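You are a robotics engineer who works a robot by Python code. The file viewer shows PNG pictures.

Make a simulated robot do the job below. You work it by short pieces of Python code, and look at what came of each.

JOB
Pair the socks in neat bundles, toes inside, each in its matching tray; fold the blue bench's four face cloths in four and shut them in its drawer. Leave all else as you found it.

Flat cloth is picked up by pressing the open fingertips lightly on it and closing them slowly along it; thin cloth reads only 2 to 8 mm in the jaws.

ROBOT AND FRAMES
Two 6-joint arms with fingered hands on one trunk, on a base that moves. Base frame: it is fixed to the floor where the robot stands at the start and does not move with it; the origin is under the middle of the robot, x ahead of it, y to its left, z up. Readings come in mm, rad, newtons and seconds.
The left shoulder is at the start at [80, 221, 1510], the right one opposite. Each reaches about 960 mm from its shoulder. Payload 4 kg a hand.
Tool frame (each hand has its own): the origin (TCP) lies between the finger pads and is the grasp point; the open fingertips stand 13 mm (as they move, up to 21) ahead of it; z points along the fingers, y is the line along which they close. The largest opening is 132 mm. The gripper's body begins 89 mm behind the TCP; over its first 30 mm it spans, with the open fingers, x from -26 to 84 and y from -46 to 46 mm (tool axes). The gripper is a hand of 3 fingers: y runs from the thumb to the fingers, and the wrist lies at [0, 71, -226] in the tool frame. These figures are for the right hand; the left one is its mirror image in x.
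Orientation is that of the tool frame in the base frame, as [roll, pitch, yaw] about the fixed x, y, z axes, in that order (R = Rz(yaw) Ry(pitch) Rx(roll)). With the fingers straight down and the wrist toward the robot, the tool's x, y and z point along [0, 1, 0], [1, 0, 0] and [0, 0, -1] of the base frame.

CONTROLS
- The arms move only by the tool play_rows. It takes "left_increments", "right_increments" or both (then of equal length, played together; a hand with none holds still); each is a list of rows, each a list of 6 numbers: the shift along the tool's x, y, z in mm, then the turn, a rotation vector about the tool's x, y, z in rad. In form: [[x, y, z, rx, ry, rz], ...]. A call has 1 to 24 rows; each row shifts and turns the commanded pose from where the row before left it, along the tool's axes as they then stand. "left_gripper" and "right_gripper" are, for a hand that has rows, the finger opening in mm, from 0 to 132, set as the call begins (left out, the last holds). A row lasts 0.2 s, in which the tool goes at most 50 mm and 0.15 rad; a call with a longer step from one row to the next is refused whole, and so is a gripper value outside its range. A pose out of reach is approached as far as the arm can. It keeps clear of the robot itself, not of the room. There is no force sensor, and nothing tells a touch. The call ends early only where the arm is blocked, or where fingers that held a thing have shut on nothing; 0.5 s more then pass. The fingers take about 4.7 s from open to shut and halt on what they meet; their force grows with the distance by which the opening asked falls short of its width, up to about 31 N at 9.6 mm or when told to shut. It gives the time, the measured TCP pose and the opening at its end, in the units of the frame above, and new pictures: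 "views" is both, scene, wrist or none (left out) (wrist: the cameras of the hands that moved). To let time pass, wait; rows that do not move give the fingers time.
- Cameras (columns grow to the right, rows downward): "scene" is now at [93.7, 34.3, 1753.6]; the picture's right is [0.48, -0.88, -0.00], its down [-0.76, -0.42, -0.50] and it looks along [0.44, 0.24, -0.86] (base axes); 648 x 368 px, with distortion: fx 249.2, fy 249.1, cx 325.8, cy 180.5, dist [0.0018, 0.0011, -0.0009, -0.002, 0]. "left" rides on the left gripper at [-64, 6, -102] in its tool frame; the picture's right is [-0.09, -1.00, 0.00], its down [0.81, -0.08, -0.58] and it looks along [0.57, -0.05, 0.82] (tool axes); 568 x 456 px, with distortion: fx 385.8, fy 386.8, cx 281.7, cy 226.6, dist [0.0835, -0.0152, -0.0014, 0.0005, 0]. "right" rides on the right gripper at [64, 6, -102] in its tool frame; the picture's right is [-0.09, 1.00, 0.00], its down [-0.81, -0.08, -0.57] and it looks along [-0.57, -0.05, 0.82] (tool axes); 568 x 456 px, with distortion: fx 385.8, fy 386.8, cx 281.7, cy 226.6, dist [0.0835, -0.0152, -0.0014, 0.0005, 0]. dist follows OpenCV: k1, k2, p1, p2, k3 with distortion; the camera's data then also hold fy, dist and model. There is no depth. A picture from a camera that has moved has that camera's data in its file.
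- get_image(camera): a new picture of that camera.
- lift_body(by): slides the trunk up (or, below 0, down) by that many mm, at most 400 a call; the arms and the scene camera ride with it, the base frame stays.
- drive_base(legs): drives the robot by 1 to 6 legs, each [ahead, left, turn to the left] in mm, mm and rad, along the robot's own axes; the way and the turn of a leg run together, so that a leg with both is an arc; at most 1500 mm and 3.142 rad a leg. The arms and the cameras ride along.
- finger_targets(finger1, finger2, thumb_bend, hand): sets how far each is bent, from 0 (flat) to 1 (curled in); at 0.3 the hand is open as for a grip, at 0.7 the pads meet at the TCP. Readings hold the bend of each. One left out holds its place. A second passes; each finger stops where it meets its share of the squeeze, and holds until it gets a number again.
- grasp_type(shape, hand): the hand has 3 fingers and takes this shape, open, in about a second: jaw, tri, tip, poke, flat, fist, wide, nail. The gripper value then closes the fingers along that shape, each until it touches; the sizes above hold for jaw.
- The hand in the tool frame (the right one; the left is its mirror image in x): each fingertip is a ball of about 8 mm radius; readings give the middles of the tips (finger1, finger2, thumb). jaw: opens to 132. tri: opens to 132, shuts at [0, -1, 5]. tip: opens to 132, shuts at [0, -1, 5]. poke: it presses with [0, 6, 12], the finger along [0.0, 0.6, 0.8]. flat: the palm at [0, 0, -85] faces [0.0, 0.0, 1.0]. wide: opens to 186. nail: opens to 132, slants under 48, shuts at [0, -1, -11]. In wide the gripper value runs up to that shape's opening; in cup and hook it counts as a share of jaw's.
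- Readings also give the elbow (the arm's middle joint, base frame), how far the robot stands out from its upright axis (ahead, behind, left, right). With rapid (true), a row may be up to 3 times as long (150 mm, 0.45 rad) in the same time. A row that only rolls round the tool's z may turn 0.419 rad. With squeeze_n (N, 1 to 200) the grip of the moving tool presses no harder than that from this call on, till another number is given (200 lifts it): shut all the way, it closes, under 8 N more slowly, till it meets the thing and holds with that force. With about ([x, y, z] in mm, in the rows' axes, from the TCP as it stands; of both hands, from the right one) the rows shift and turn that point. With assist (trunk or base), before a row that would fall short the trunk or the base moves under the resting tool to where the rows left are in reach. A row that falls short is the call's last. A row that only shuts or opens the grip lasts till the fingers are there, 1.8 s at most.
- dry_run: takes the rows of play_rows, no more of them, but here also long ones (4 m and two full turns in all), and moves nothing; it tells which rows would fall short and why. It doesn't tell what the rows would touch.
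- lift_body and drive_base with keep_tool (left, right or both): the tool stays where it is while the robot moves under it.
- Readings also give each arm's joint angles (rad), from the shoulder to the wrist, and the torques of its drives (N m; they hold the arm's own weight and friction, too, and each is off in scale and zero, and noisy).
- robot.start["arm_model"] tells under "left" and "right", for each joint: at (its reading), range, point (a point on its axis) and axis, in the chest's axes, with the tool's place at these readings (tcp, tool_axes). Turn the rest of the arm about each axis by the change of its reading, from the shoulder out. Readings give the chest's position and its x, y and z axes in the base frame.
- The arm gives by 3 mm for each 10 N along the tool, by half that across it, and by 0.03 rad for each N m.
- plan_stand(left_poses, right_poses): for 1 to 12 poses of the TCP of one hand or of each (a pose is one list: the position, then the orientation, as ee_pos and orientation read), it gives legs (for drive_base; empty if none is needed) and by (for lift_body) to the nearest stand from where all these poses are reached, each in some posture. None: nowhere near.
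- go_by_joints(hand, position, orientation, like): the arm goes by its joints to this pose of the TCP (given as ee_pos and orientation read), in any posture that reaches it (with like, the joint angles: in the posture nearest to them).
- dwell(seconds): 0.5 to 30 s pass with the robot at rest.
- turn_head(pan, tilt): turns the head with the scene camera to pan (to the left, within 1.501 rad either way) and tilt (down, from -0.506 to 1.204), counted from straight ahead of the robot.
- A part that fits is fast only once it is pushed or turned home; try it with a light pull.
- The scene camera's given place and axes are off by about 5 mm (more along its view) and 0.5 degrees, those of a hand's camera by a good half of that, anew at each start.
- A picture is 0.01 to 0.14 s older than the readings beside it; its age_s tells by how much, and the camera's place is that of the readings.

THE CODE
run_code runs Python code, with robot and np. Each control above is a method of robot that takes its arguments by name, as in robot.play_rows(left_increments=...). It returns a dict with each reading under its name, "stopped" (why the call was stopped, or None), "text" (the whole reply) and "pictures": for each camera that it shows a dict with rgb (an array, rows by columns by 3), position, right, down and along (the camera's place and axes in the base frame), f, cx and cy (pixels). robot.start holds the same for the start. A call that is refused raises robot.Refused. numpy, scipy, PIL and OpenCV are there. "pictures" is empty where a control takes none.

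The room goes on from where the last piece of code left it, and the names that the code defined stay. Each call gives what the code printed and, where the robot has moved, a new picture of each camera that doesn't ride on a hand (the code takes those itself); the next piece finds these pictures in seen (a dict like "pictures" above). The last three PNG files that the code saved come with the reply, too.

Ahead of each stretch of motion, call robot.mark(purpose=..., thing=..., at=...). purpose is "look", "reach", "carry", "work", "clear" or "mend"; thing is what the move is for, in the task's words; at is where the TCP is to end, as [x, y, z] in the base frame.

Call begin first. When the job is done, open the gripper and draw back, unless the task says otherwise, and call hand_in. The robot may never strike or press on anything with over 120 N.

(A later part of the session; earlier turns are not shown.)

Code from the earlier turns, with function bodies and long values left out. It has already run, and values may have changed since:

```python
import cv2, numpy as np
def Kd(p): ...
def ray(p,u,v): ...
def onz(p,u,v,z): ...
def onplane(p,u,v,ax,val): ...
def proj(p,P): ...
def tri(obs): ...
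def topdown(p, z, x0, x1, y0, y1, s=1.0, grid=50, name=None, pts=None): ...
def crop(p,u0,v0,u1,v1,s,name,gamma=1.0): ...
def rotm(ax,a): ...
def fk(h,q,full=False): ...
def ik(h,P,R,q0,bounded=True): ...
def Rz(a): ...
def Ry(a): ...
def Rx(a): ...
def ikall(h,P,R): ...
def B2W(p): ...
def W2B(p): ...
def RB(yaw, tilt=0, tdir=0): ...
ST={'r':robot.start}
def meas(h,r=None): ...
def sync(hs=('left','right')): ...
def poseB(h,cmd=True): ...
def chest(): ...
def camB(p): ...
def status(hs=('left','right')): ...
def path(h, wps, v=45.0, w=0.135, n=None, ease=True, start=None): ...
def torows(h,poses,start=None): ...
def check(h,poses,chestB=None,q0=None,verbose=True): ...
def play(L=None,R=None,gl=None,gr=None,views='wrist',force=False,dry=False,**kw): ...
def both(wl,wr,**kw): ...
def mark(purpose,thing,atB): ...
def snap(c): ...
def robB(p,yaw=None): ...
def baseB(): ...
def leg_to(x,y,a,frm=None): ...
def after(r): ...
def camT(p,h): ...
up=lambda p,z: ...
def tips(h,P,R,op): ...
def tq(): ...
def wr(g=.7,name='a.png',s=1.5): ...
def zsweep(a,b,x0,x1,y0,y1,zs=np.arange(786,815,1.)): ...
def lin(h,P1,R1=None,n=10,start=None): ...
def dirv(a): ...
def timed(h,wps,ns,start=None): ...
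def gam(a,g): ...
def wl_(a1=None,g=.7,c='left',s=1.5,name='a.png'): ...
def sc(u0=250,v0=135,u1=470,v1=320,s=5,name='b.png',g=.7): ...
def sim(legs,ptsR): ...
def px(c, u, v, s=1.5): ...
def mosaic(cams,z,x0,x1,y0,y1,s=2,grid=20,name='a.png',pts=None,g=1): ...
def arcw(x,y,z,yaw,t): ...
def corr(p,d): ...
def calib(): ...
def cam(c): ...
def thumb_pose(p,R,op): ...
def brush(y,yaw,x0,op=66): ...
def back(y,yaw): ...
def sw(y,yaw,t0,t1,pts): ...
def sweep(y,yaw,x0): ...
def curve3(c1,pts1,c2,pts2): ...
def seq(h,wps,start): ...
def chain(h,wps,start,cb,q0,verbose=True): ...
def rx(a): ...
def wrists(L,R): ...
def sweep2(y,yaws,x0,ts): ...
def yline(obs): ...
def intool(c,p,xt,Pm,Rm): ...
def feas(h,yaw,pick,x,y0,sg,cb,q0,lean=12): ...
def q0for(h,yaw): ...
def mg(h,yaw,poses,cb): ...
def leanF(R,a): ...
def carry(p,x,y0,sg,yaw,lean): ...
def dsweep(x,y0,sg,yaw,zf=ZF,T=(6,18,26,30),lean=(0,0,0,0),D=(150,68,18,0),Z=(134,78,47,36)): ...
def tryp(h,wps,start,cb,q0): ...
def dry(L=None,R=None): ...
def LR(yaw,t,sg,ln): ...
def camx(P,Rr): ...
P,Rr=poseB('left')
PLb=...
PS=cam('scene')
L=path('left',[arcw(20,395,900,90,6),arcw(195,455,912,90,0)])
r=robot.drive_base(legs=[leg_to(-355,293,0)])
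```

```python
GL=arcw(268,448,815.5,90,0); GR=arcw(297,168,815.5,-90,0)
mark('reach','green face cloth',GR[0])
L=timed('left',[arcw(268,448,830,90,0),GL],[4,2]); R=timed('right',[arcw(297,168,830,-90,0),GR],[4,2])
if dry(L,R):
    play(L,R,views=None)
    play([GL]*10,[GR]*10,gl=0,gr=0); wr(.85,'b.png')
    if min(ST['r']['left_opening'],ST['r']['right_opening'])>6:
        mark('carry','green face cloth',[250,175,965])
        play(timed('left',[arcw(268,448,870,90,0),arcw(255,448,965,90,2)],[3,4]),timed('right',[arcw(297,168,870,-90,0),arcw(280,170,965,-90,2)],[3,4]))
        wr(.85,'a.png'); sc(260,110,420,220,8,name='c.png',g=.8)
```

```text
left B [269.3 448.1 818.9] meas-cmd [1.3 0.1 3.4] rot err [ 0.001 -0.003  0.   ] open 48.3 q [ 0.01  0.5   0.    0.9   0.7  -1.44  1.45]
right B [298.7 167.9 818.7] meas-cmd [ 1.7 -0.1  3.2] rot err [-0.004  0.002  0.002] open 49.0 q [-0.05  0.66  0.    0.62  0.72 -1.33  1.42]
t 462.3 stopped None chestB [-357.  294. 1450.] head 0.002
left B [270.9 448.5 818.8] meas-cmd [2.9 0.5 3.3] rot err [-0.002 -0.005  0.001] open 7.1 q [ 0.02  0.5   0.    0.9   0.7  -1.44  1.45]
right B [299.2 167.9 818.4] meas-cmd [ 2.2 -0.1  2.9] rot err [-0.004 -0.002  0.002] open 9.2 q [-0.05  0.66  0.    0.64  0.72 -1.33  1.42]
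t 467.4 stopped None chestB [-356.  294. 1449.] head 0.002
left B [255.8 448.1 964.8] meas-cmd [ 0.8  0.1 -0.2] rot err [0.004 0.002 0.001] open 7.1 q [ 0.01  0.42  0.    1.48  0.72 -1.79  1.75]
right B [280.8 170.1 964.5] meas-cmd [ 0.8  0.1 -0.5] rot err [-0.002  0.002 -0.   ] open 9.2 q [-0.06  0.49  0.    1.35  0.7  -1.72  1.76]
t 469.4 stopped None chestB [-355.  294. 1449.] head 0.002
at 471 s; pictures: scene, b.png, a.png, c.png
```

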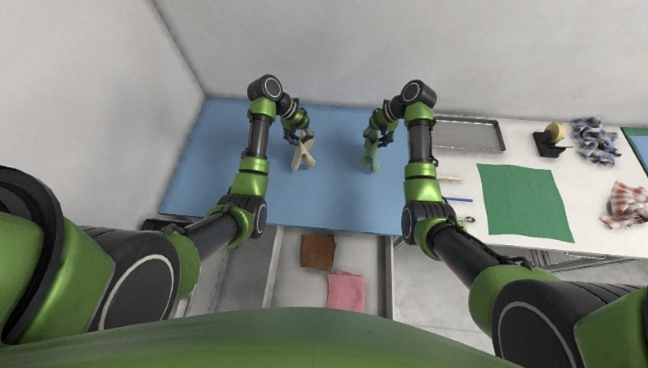

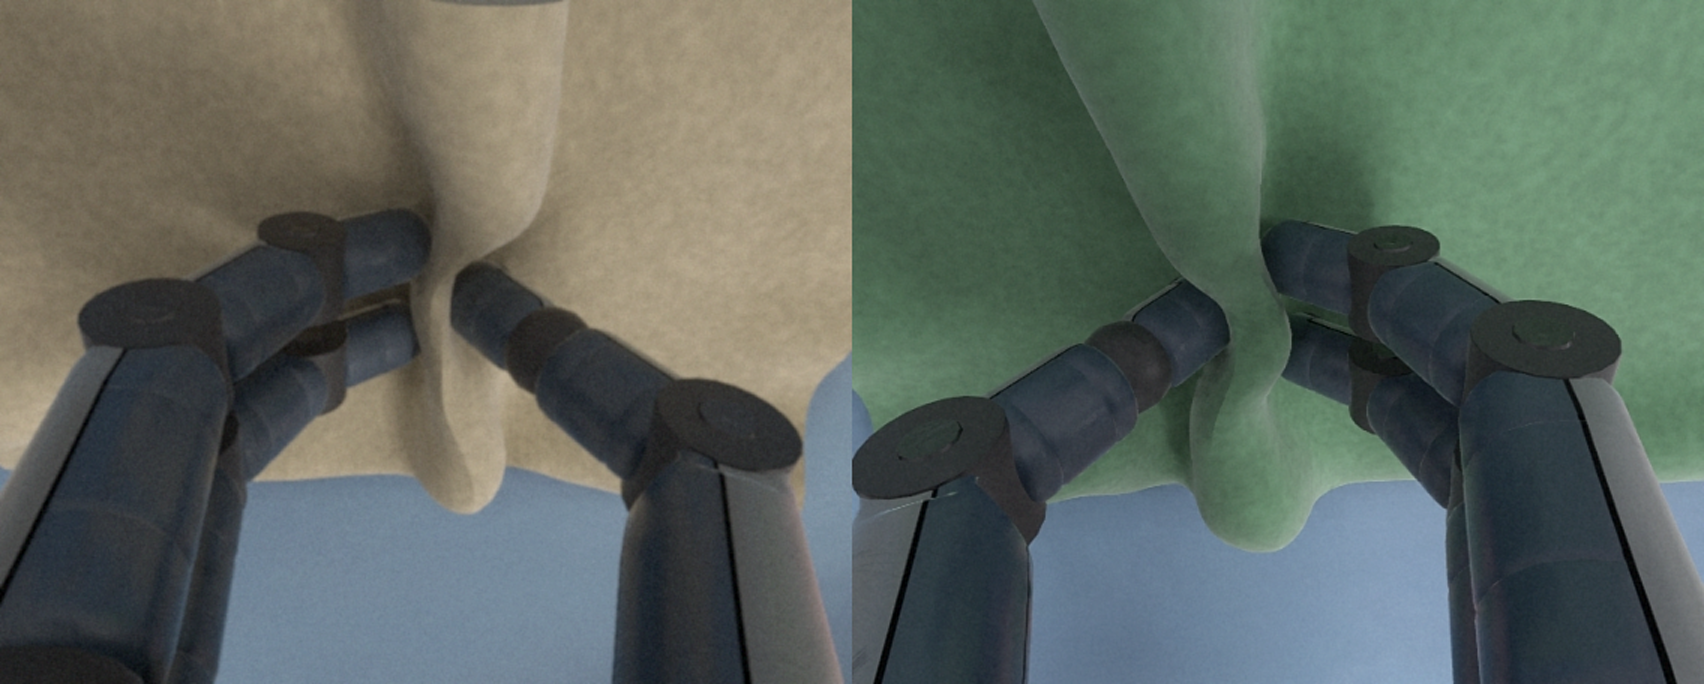

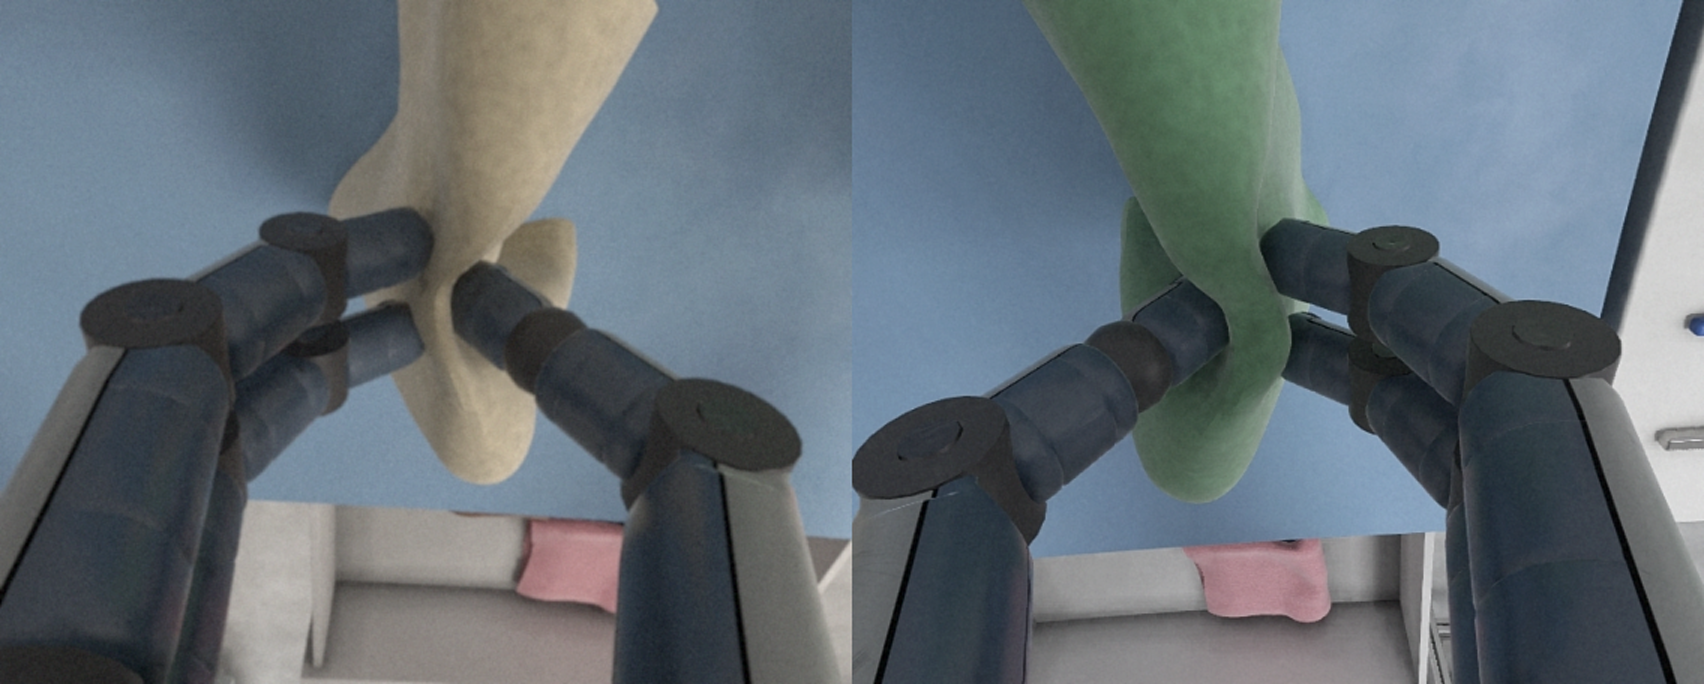

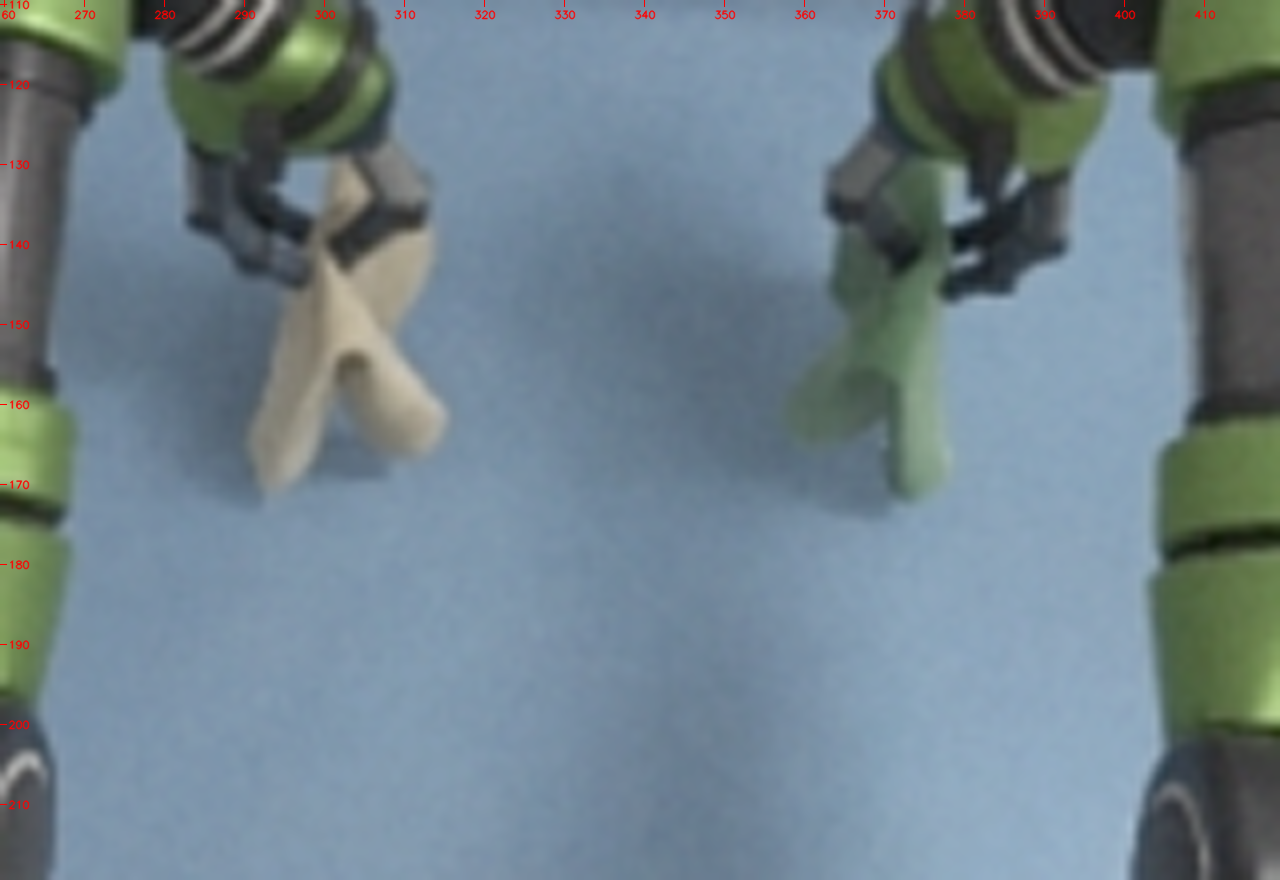

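```python
PS=cam('scene'); print([np.round(onz(PS,*p,838)) for p in [(374,172),(361,165),(293,171),(312,166)]])
mark('carry','green face cloth',[-208,335,701])
r=robot.drive_base(legs=[leg_to(-470,293,0)]); after(r)
def RR(t,ln): return leanF(RB(-90,t,90),ln)
R1=path('right',[(np.array([-85,320,960.]),RR(0,14)),(np.array([-185,415,890.]),RR(0,8)),(np.array([-206,432,828.]),RR(0,2)),(np.array([-207,466,815.]),RR(0,0))],v=42)
L1=timed('left',[arcw(120,580,968,90,6),arcw(110,600,968,90,6)],[7,len(R1)-7])
R2=timed('right',[(np.array([-207,458,796.]),RR(6,0)),(np.array([-207,400,745.]),RR(18,0)),(np.array([-207,353,712.]),RR(26,0)),(np.array([-207,336,701.]),RR(30,0))],[2,3,2,2],start=R1[-1])
play(L1,R1,dry=True); print(len(R1),len(R2),dry(L1,R1)); check('right',R1+R2)
```

```text
[array([225., 156., 838.]), array([252., 208., 838.]), array([197., 470., 838.]), array([227., 400., 838.])]
base [-469.339  292.15    -0.004]
left B [147.5 447.7 963.2] meas-cmd [0. 0. 0.] rot err [0. 0. 0.] open 7.1 q [ 0.01  0.42  0.    1.47  0.72 -1.79  1.75]
right B [171.9 169.3 963.4] meas-cmd [0. 0. 0.] rot err [0. 0. 0.] open 9.2 q [-0.06  0.49  0.    1.35  0.7  -1.72  1.76]
t 474.1 stopped None chestB [-463.  294. 1449.] head -0.004
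 check left n 15 err 0.0 margin 0.04 (j5) jump 0.05 qend [ 0.33  0.35  0.    1.58  0.76 -1.96  1.5 ]
 check right n 15 err 0.0 margin 0.29 (j5) jump 0.15 qend [-1.07 -0.03  0.    1.61  0.38 -0.99  2.52]
15 9 True
 check right n 24 err 0.0 margin 0.29 (j5) jump 0.27 qend [-0.47 -0.27  0.    1.28  1.49 -1.01  1.1 ]
at 475 s; pictures: scene
```

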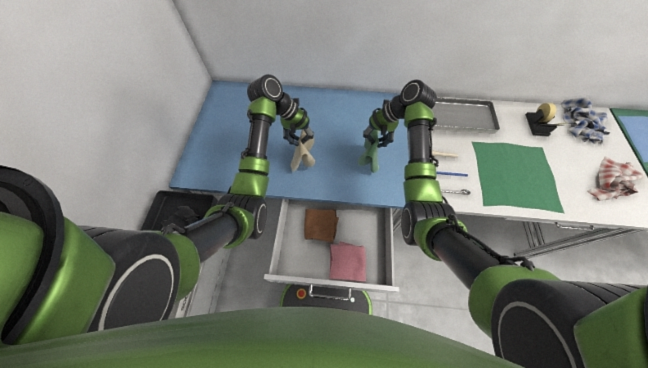

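```python
L1=timed('left',[arcw(135,580,965,90,9),arcw(130,600,965,90,9)],[7,len(R1)-7])
play(L1,R1); wr(.8,'a.png'); sc(250,170,410,320,7,g=.7)
```

```text
left B [128.6 600.9 966.3] meas-cmd [-1.4  0.9  1.3] rot err [ 0.004 -0.002 -0.003] open 7.5 q [ 0.32  0.36  0.    1.55  0.75 -1.91  1.46]
right B [-209.   466.1  815.3] meas-cmd [-2.   0.1  0.3] rot err [ 0.001 -0.    -0.002] open 9.2 q [-1.07 -0.03  0.    1.62  0.38 -0.99  2.52]
t 479.7 stopped None chestB [-467.  296. 1449.] head -0.004
at 481 s; pictures: scene, a.png, b.png
```

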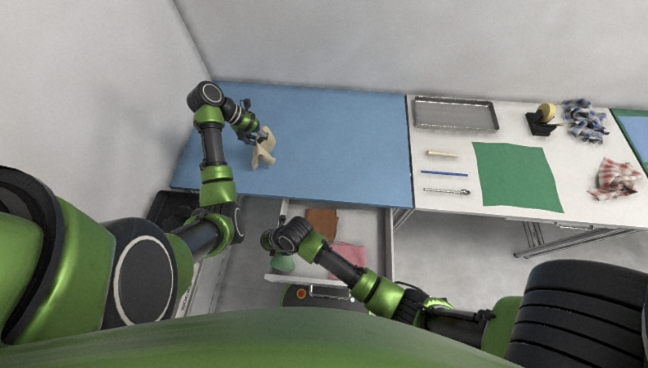

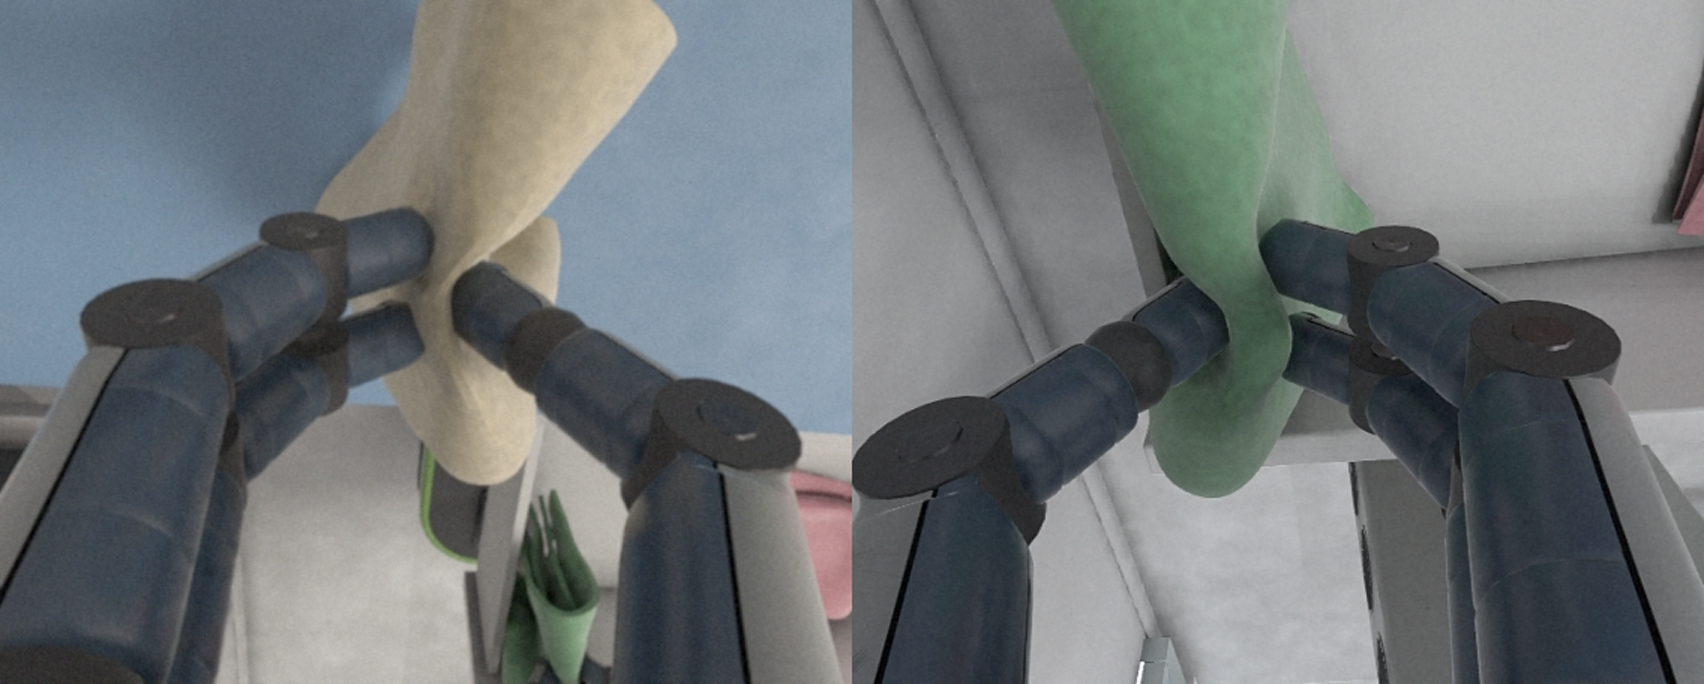

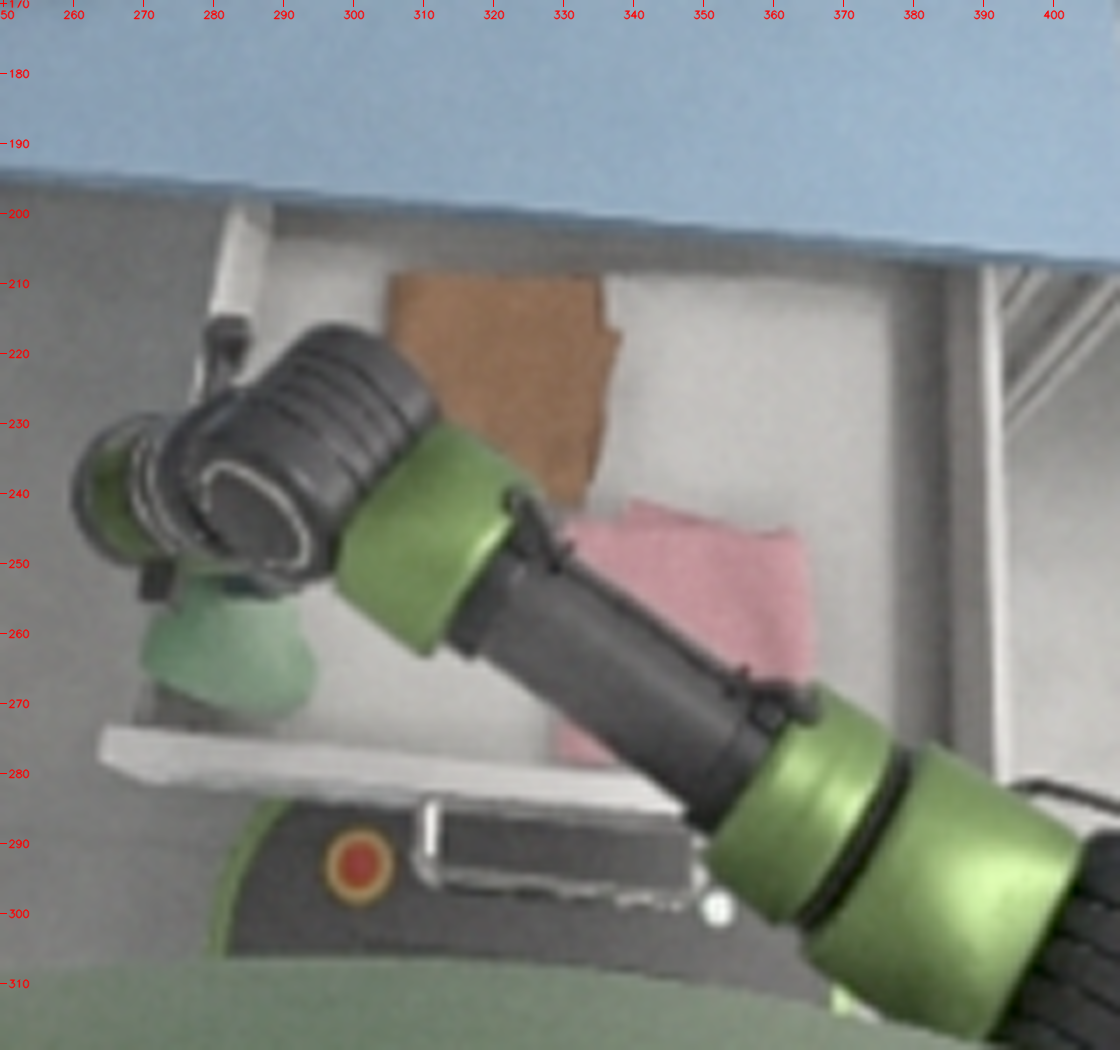

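```python
mark('work','green face cloth',[-206,333,701])
R2=timed('right',[(np.array([-206,462,804.]),RR(24,0)),(np.array([-206,449,789.]),RR(27,0)),(np.array([-206,398,745.]),RR(29,0)),(np.array([-206,350,712.]),RR(30,0)),(np.array([-206,333,701.]),RR(30,0))],[3,1,3,2,2])
if dry(R=R2):
    play(R=R2); snap('left'); wr(.8,'a.png'); sc(250,170,410,320,7,g=.7)
```

```text
right B [-207.6  332.   701.1] meas-cmd [-1.6 -1.   0.1] rot err [-0.002 -0.002 -0.002] open 9.2 q [-0.45 -0.28  0.    1.28  1.48 -1.02  1.1 ]
t 483.3 stopped None chestB [-467.  295. 1449.] head -0.004
at 483 s; pictures: scene, a.png, b.png
```

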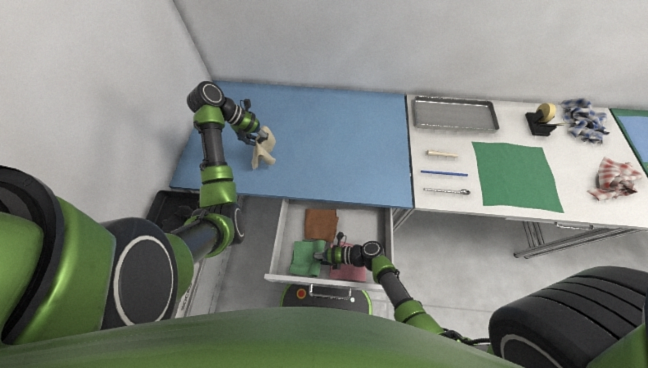

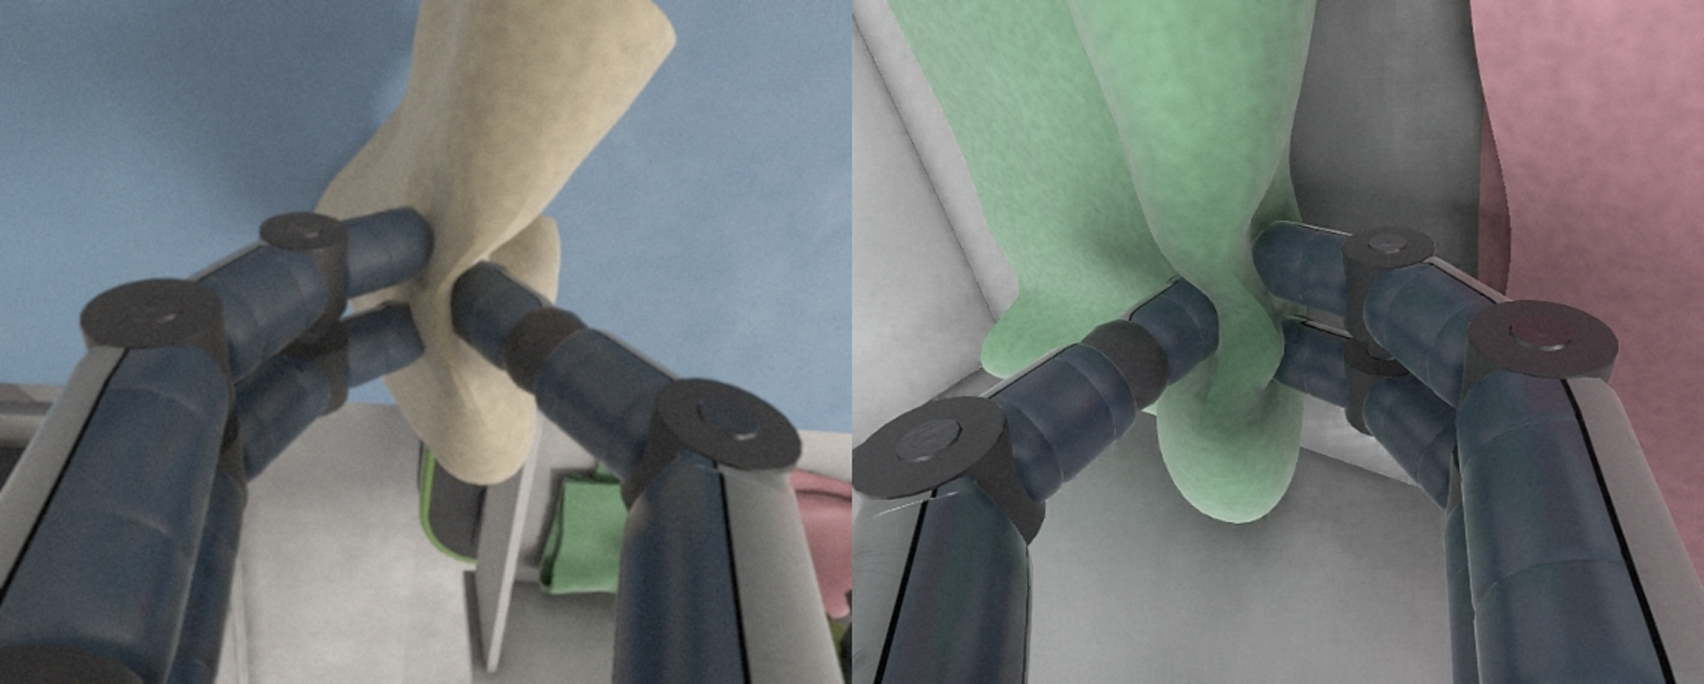

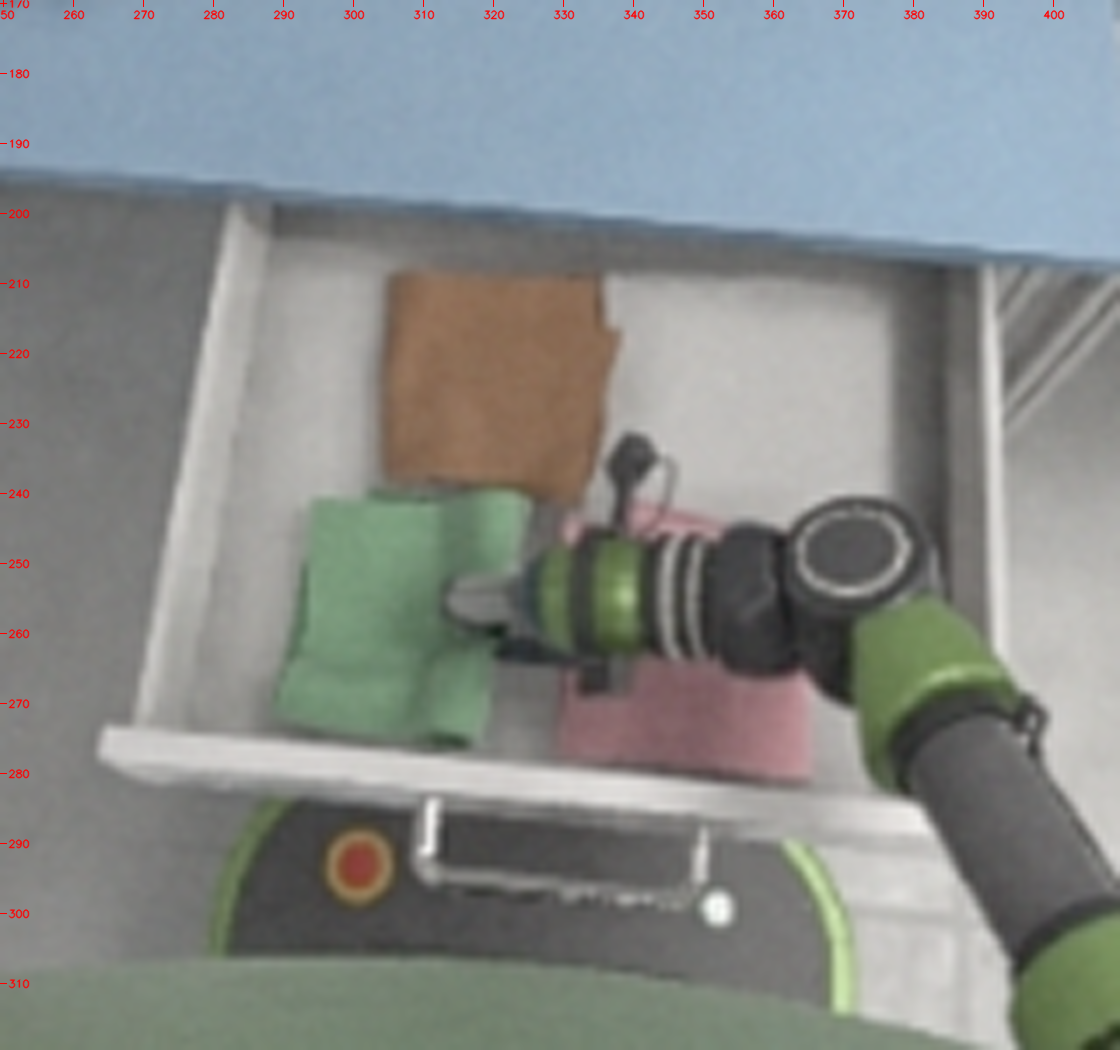

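```python
PL,PS=cam('left'),cam('scene')
crop(PL,340,290,440,410,9,'a.png',gamma=.7); crop(PS,283,228,335,283,18,'c.png',gamma=.8)
print('upper far',tri([(PL,*px('left',563,478)),(PS,294.3,241)]))
print('lower far',tri([(PL,*px('left',597,463)),(PS,302.3,239.7)]))
print('upper near',tri([(PL,*px('left',548,590)),(PS,289,272)]))
```

```text
upper far (array([-147.188,  446.508,  673.349]), [array([ 0.1, -0. ]), array([-0.,  0.])])
lower far (array([-136.316,  415.915,  663.279]), [array([0., 0.]), array([-0., -0.])])
upper near (array([-267.829,  444.121,  687.848]), [array([-1.2,  0.4]), array([ 0.5, -0.2])])
at 483 s; pictures: a.png, c.png
```

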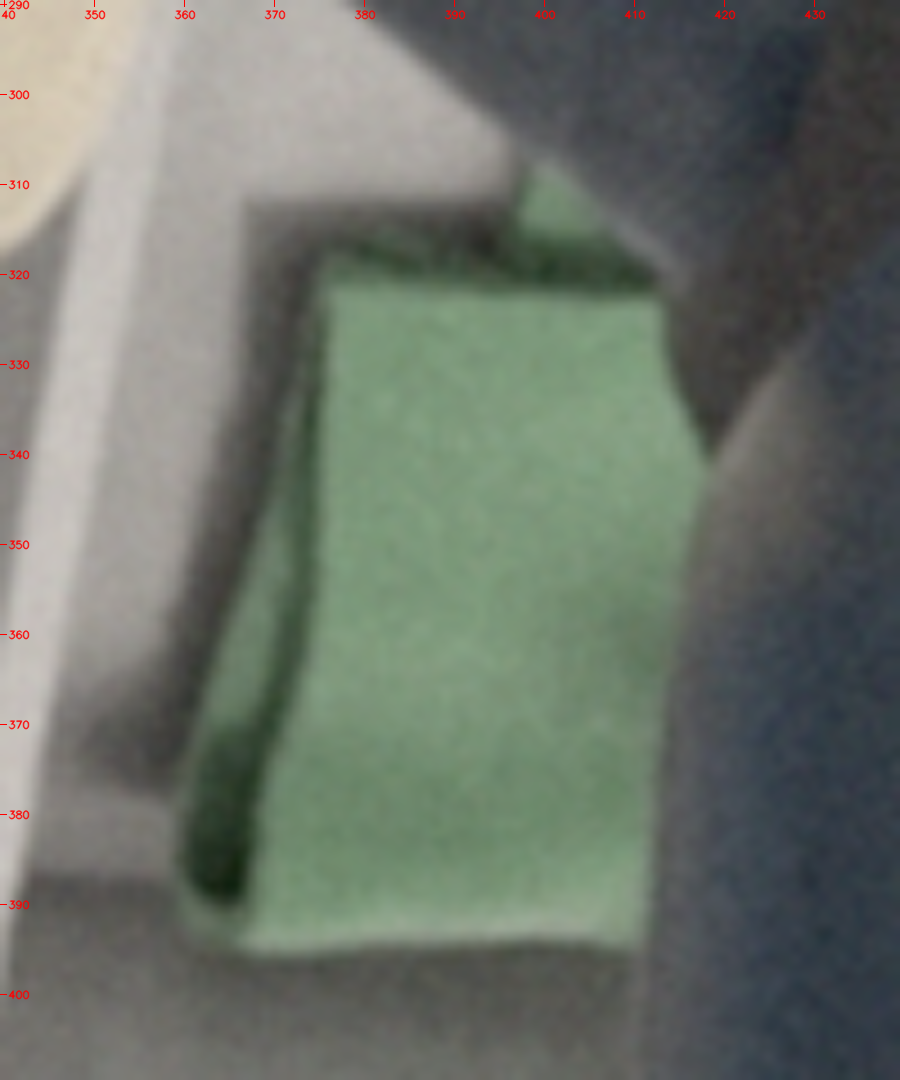

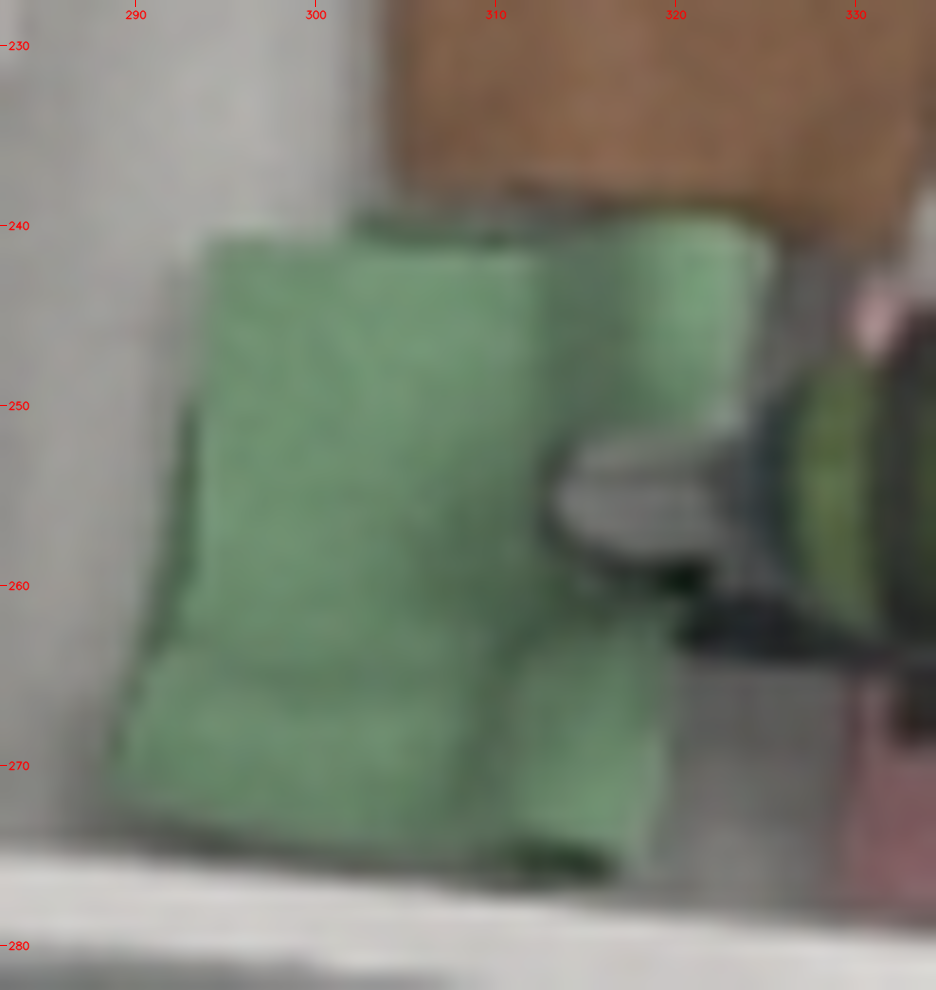

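```python
mark('mend','green face cloth',[-206,440,860])
R=timed('right',[(np.array([-206,365,750.]),RR(26,0)),(np.array([-206,420,825.]),RR(16,2))],[2,3])
if dry(R=R):
    play(R=R); snap('left'); snap('scene'); wr(.8,'b.png'); crop(cam('left'),320,280,440,456,6,'a.png',gamma=.7); crop(cam('scene'),265,215,345,290,12,'c.png',gamma=.8)
```

```text
right B [-207.6  419.2  825.9] meas-cmd [-1.6 -0.8  0.9] rot err [ 0.005 -0.    -0.003] open 8.8 q [-0.9  -0.27  0.    1.79  0.77 -0.81  2.11]
t 484.9 stopped None chestB [-467.  295. 1449.] head -0.004
at 487 s; pictures: scene, b.png, a.png, c.png
```

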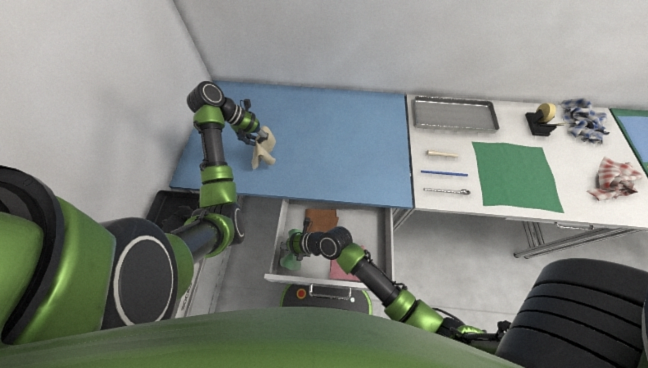

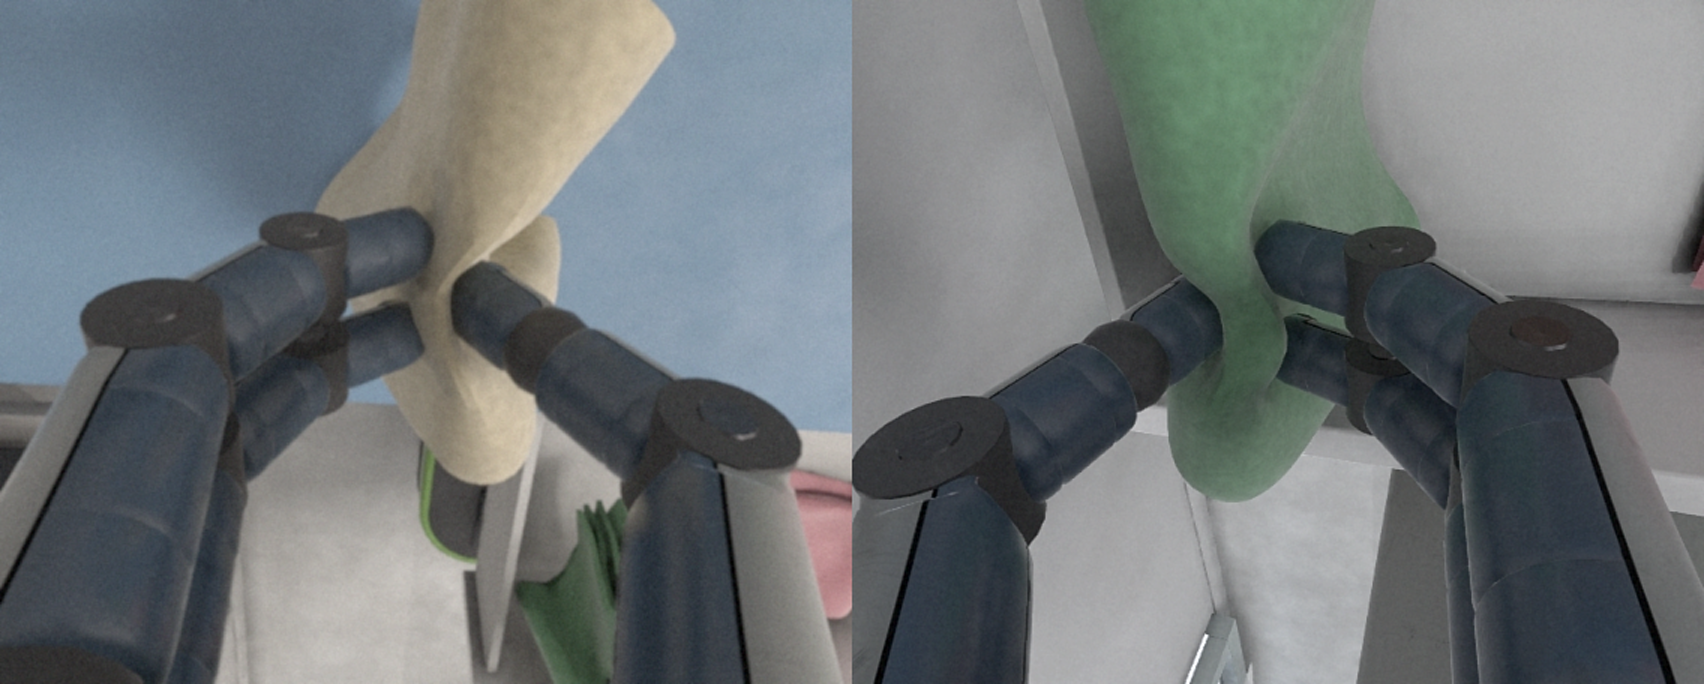

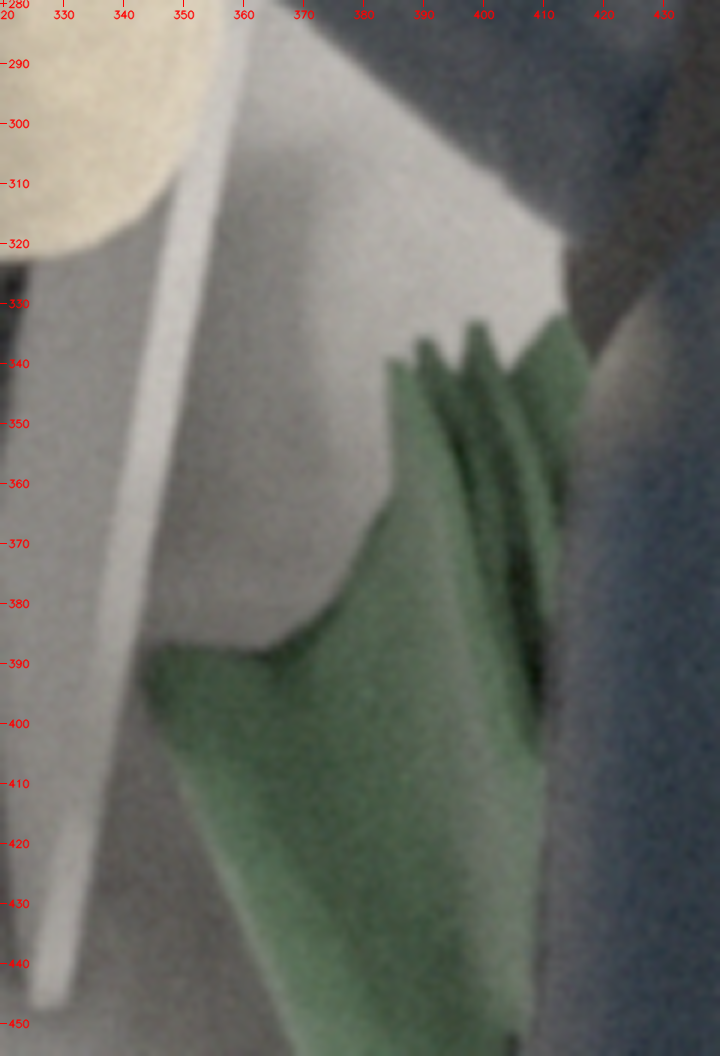

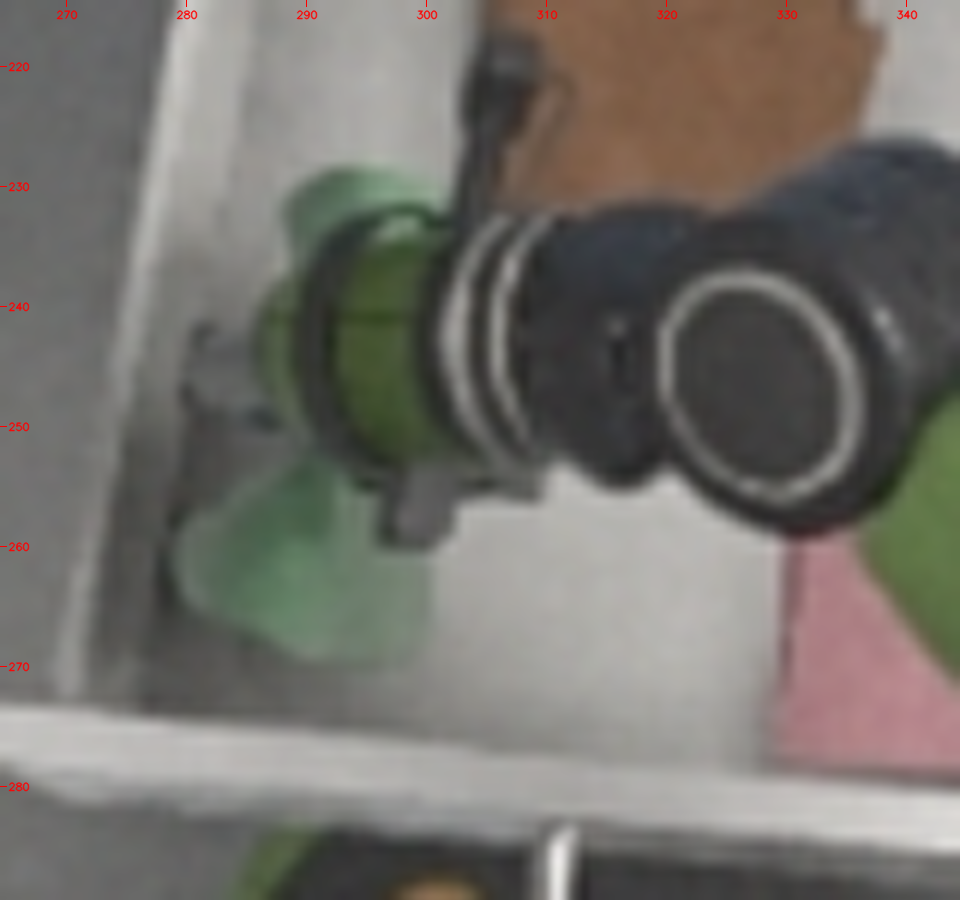

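```python
PL=cam('left')
for p in [(385,339),(390,336),(399,333),(412,332),(343,393)]:
    o,r=ray(PL,*p); print(p,[np.round(o+r*(x-o[0])/r[0]) for x in (-140,-150,-160,-240)])
R3=path('right',[(np.array([-206,445,885.]),RR(8,6)),(np.array([-206,500,912.]),RR(2,8)),(np.array([-206,555,900.]),RR(0,8)),(np.array([-206,552,845.]),RR(8,4))],v=42)
R4=timed('right',[(np.array([-206,500,810.]),RR(22,1)),(np.array([-206,440,775.]),RR(32,0)),(np.array([-206,385,735.]),RR(38,0)),(np.array([-206,350,710.]),RR(38,0)),(np.array([-206,333,700.]),RR(36,0))],[2,2,2,2,2],start=R3[-1])
check('right',R3+R4); print(len(R3),len(R4),dry(R=R3+R4))
print('elbow L',np.round(W2B(ST['r']['left_elbow'])),'wrist R',[np.round(P+Rr@[0,71,-226]) for P,Rr in R3[::2]])
```

```text
(385, 339) [array([-140.,  447.,  719.]), array([-150.,  442.,  708.]), array([-160.,  437.,  697.]), array([-240.,  398.,  606.])]
(390, 336) [array([-140.,  440.,  713.]), array([-150.,  434.,  702.]), array([-160.,  429.,  690.]), array([-240.,  388.,  598.])]
(399, 333) [array([-140.,  427.,  707.]), array([-150.,  421.,  695.]), array([-160.,  415.,  684.]), array([-240.,  371.,  590.])]
(412, 332) [array([-140.,  409.,  704.]), array([-150.,  403.,  692.]), array([-160.,  397.,  680.]), array([-240.,  348.,  585.])]
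(343, 393) [array([-140.,  511.,  801.]), array([-150.,  509.,  792.]), array([-160.,  506.,  783.]), array([-240.,  482.,  713.])]
 check right n 17 err 0.0 margin 0.29 (j6) jump 0.32 qend [-0.37 -0.24  0.    1.17  1.58 -1.14  0.97]
right hand would fall short: row 4, 5 (row 4: the arm would meet the other arm; short by 17.0 mm and 0.017 rad; another posture of the arm reaches the last pose; with assist the robot looks for a place from which the rows are in reach)
right fingertips at the last pose, as now bent (base frame): [[477.0, 427.0, 692.0], [454.0, 432.0, 693.0], [468.0, 446.0, 706.0]]
7 10 False
elbow L [-228.  566. 1112.] wrist R [array([-218.,  303., 1050.]), array([-233.,  386., 1124.]), array([-237.,  484., 1124.]), array([-221.,  450., 1058.])]
at 487 s; pictures: scene
```

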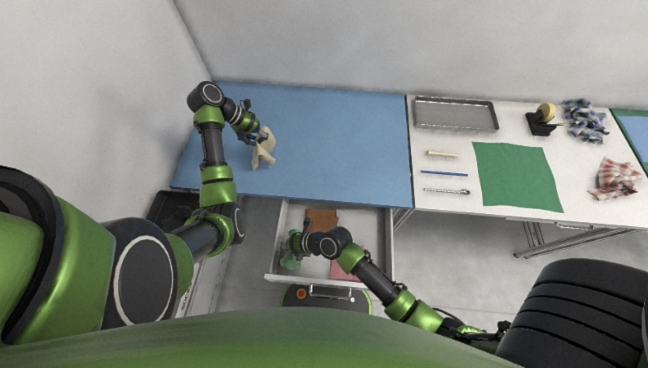

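```python
R3=timed('right',[(np.array([-206,432,880.]),RR(18,4)),(np.array([-206,495,912.]),RR(22,4)),(np.array([-206,552,898.]),RR(25,3)),(np.array([-206,550,848.]),RR(27,1))],[2,2,2,2])
R4=timed('right',[(np.array([-206,500,810.]),RR(30,0)),(np.array([-206,440,775.]),RR(35,0)),(np.array([-206,385,735.]),RR(38,0)),(np.array([-206,350,710.]),RR(37,0)),(np.array([-206,333,700.]),RR(35,0))],[2,2,2,2,2],start=R3[-1])
L3=timed('left',[arcw(185,690,966,90,10),arcw(190,700,966,90,10)],[4,1]); L3=L3+[L3[-1]]*(len(R3)+len(R4)-len(L3))
play(L3,R3+R4,dry=True); print(dry(L3,R3+R4))
```

```text
check left n 18 err 0.0 margin 0.11 (j5) jump 0.14 qend [ 0.45  0.64  0.    1.1   0.73 -1.85  1.23]
 check right n 18 err 0.0 margin 0.62 (j3) jump 0.22 qend [-0.38 -0.25  0.    1.19  1.57 -1.12  0.99]
True
at 487 s; pictures: scene
```

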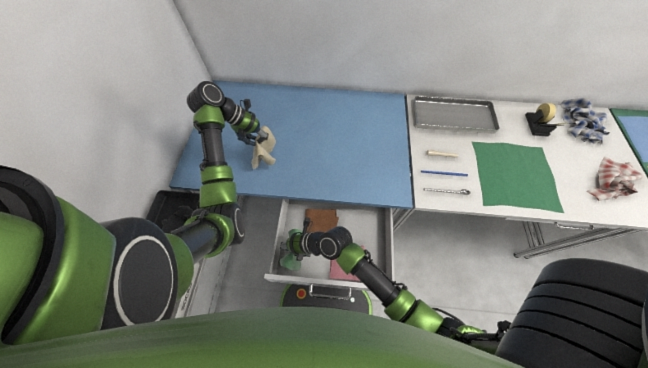

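```python
mark('mend','green face cloth',[-206,333,700])
play(L3[:len(R3)],R3); snap('scene'); crop(cam('scene'),215,200,345,300,8,'c.png',gamma=.8); wr(.8,'b.png')
```

```text
left B [188.5 700.  967.5] meas-cmd [-1.5 -0.   1.5] rot err [-0.001 -0.     0.003] open 7.5 q [ 0.45  0.62  0.    1.14  0.73 -1.86  1.24]
right B [-207.4  549.1  848.2] meas-cmd [-1.4 -0.9  0.2] rot err [-0.002  0.001  0.003] open 9.2 q [-1.05 -0.05  0.    1.57  0.92 -0.61  2.09]
t 489.3 stopped None chestB [-466.  296. 1449.] head -0.004
at 490 s; pictures: scene, c.png, b.png
```

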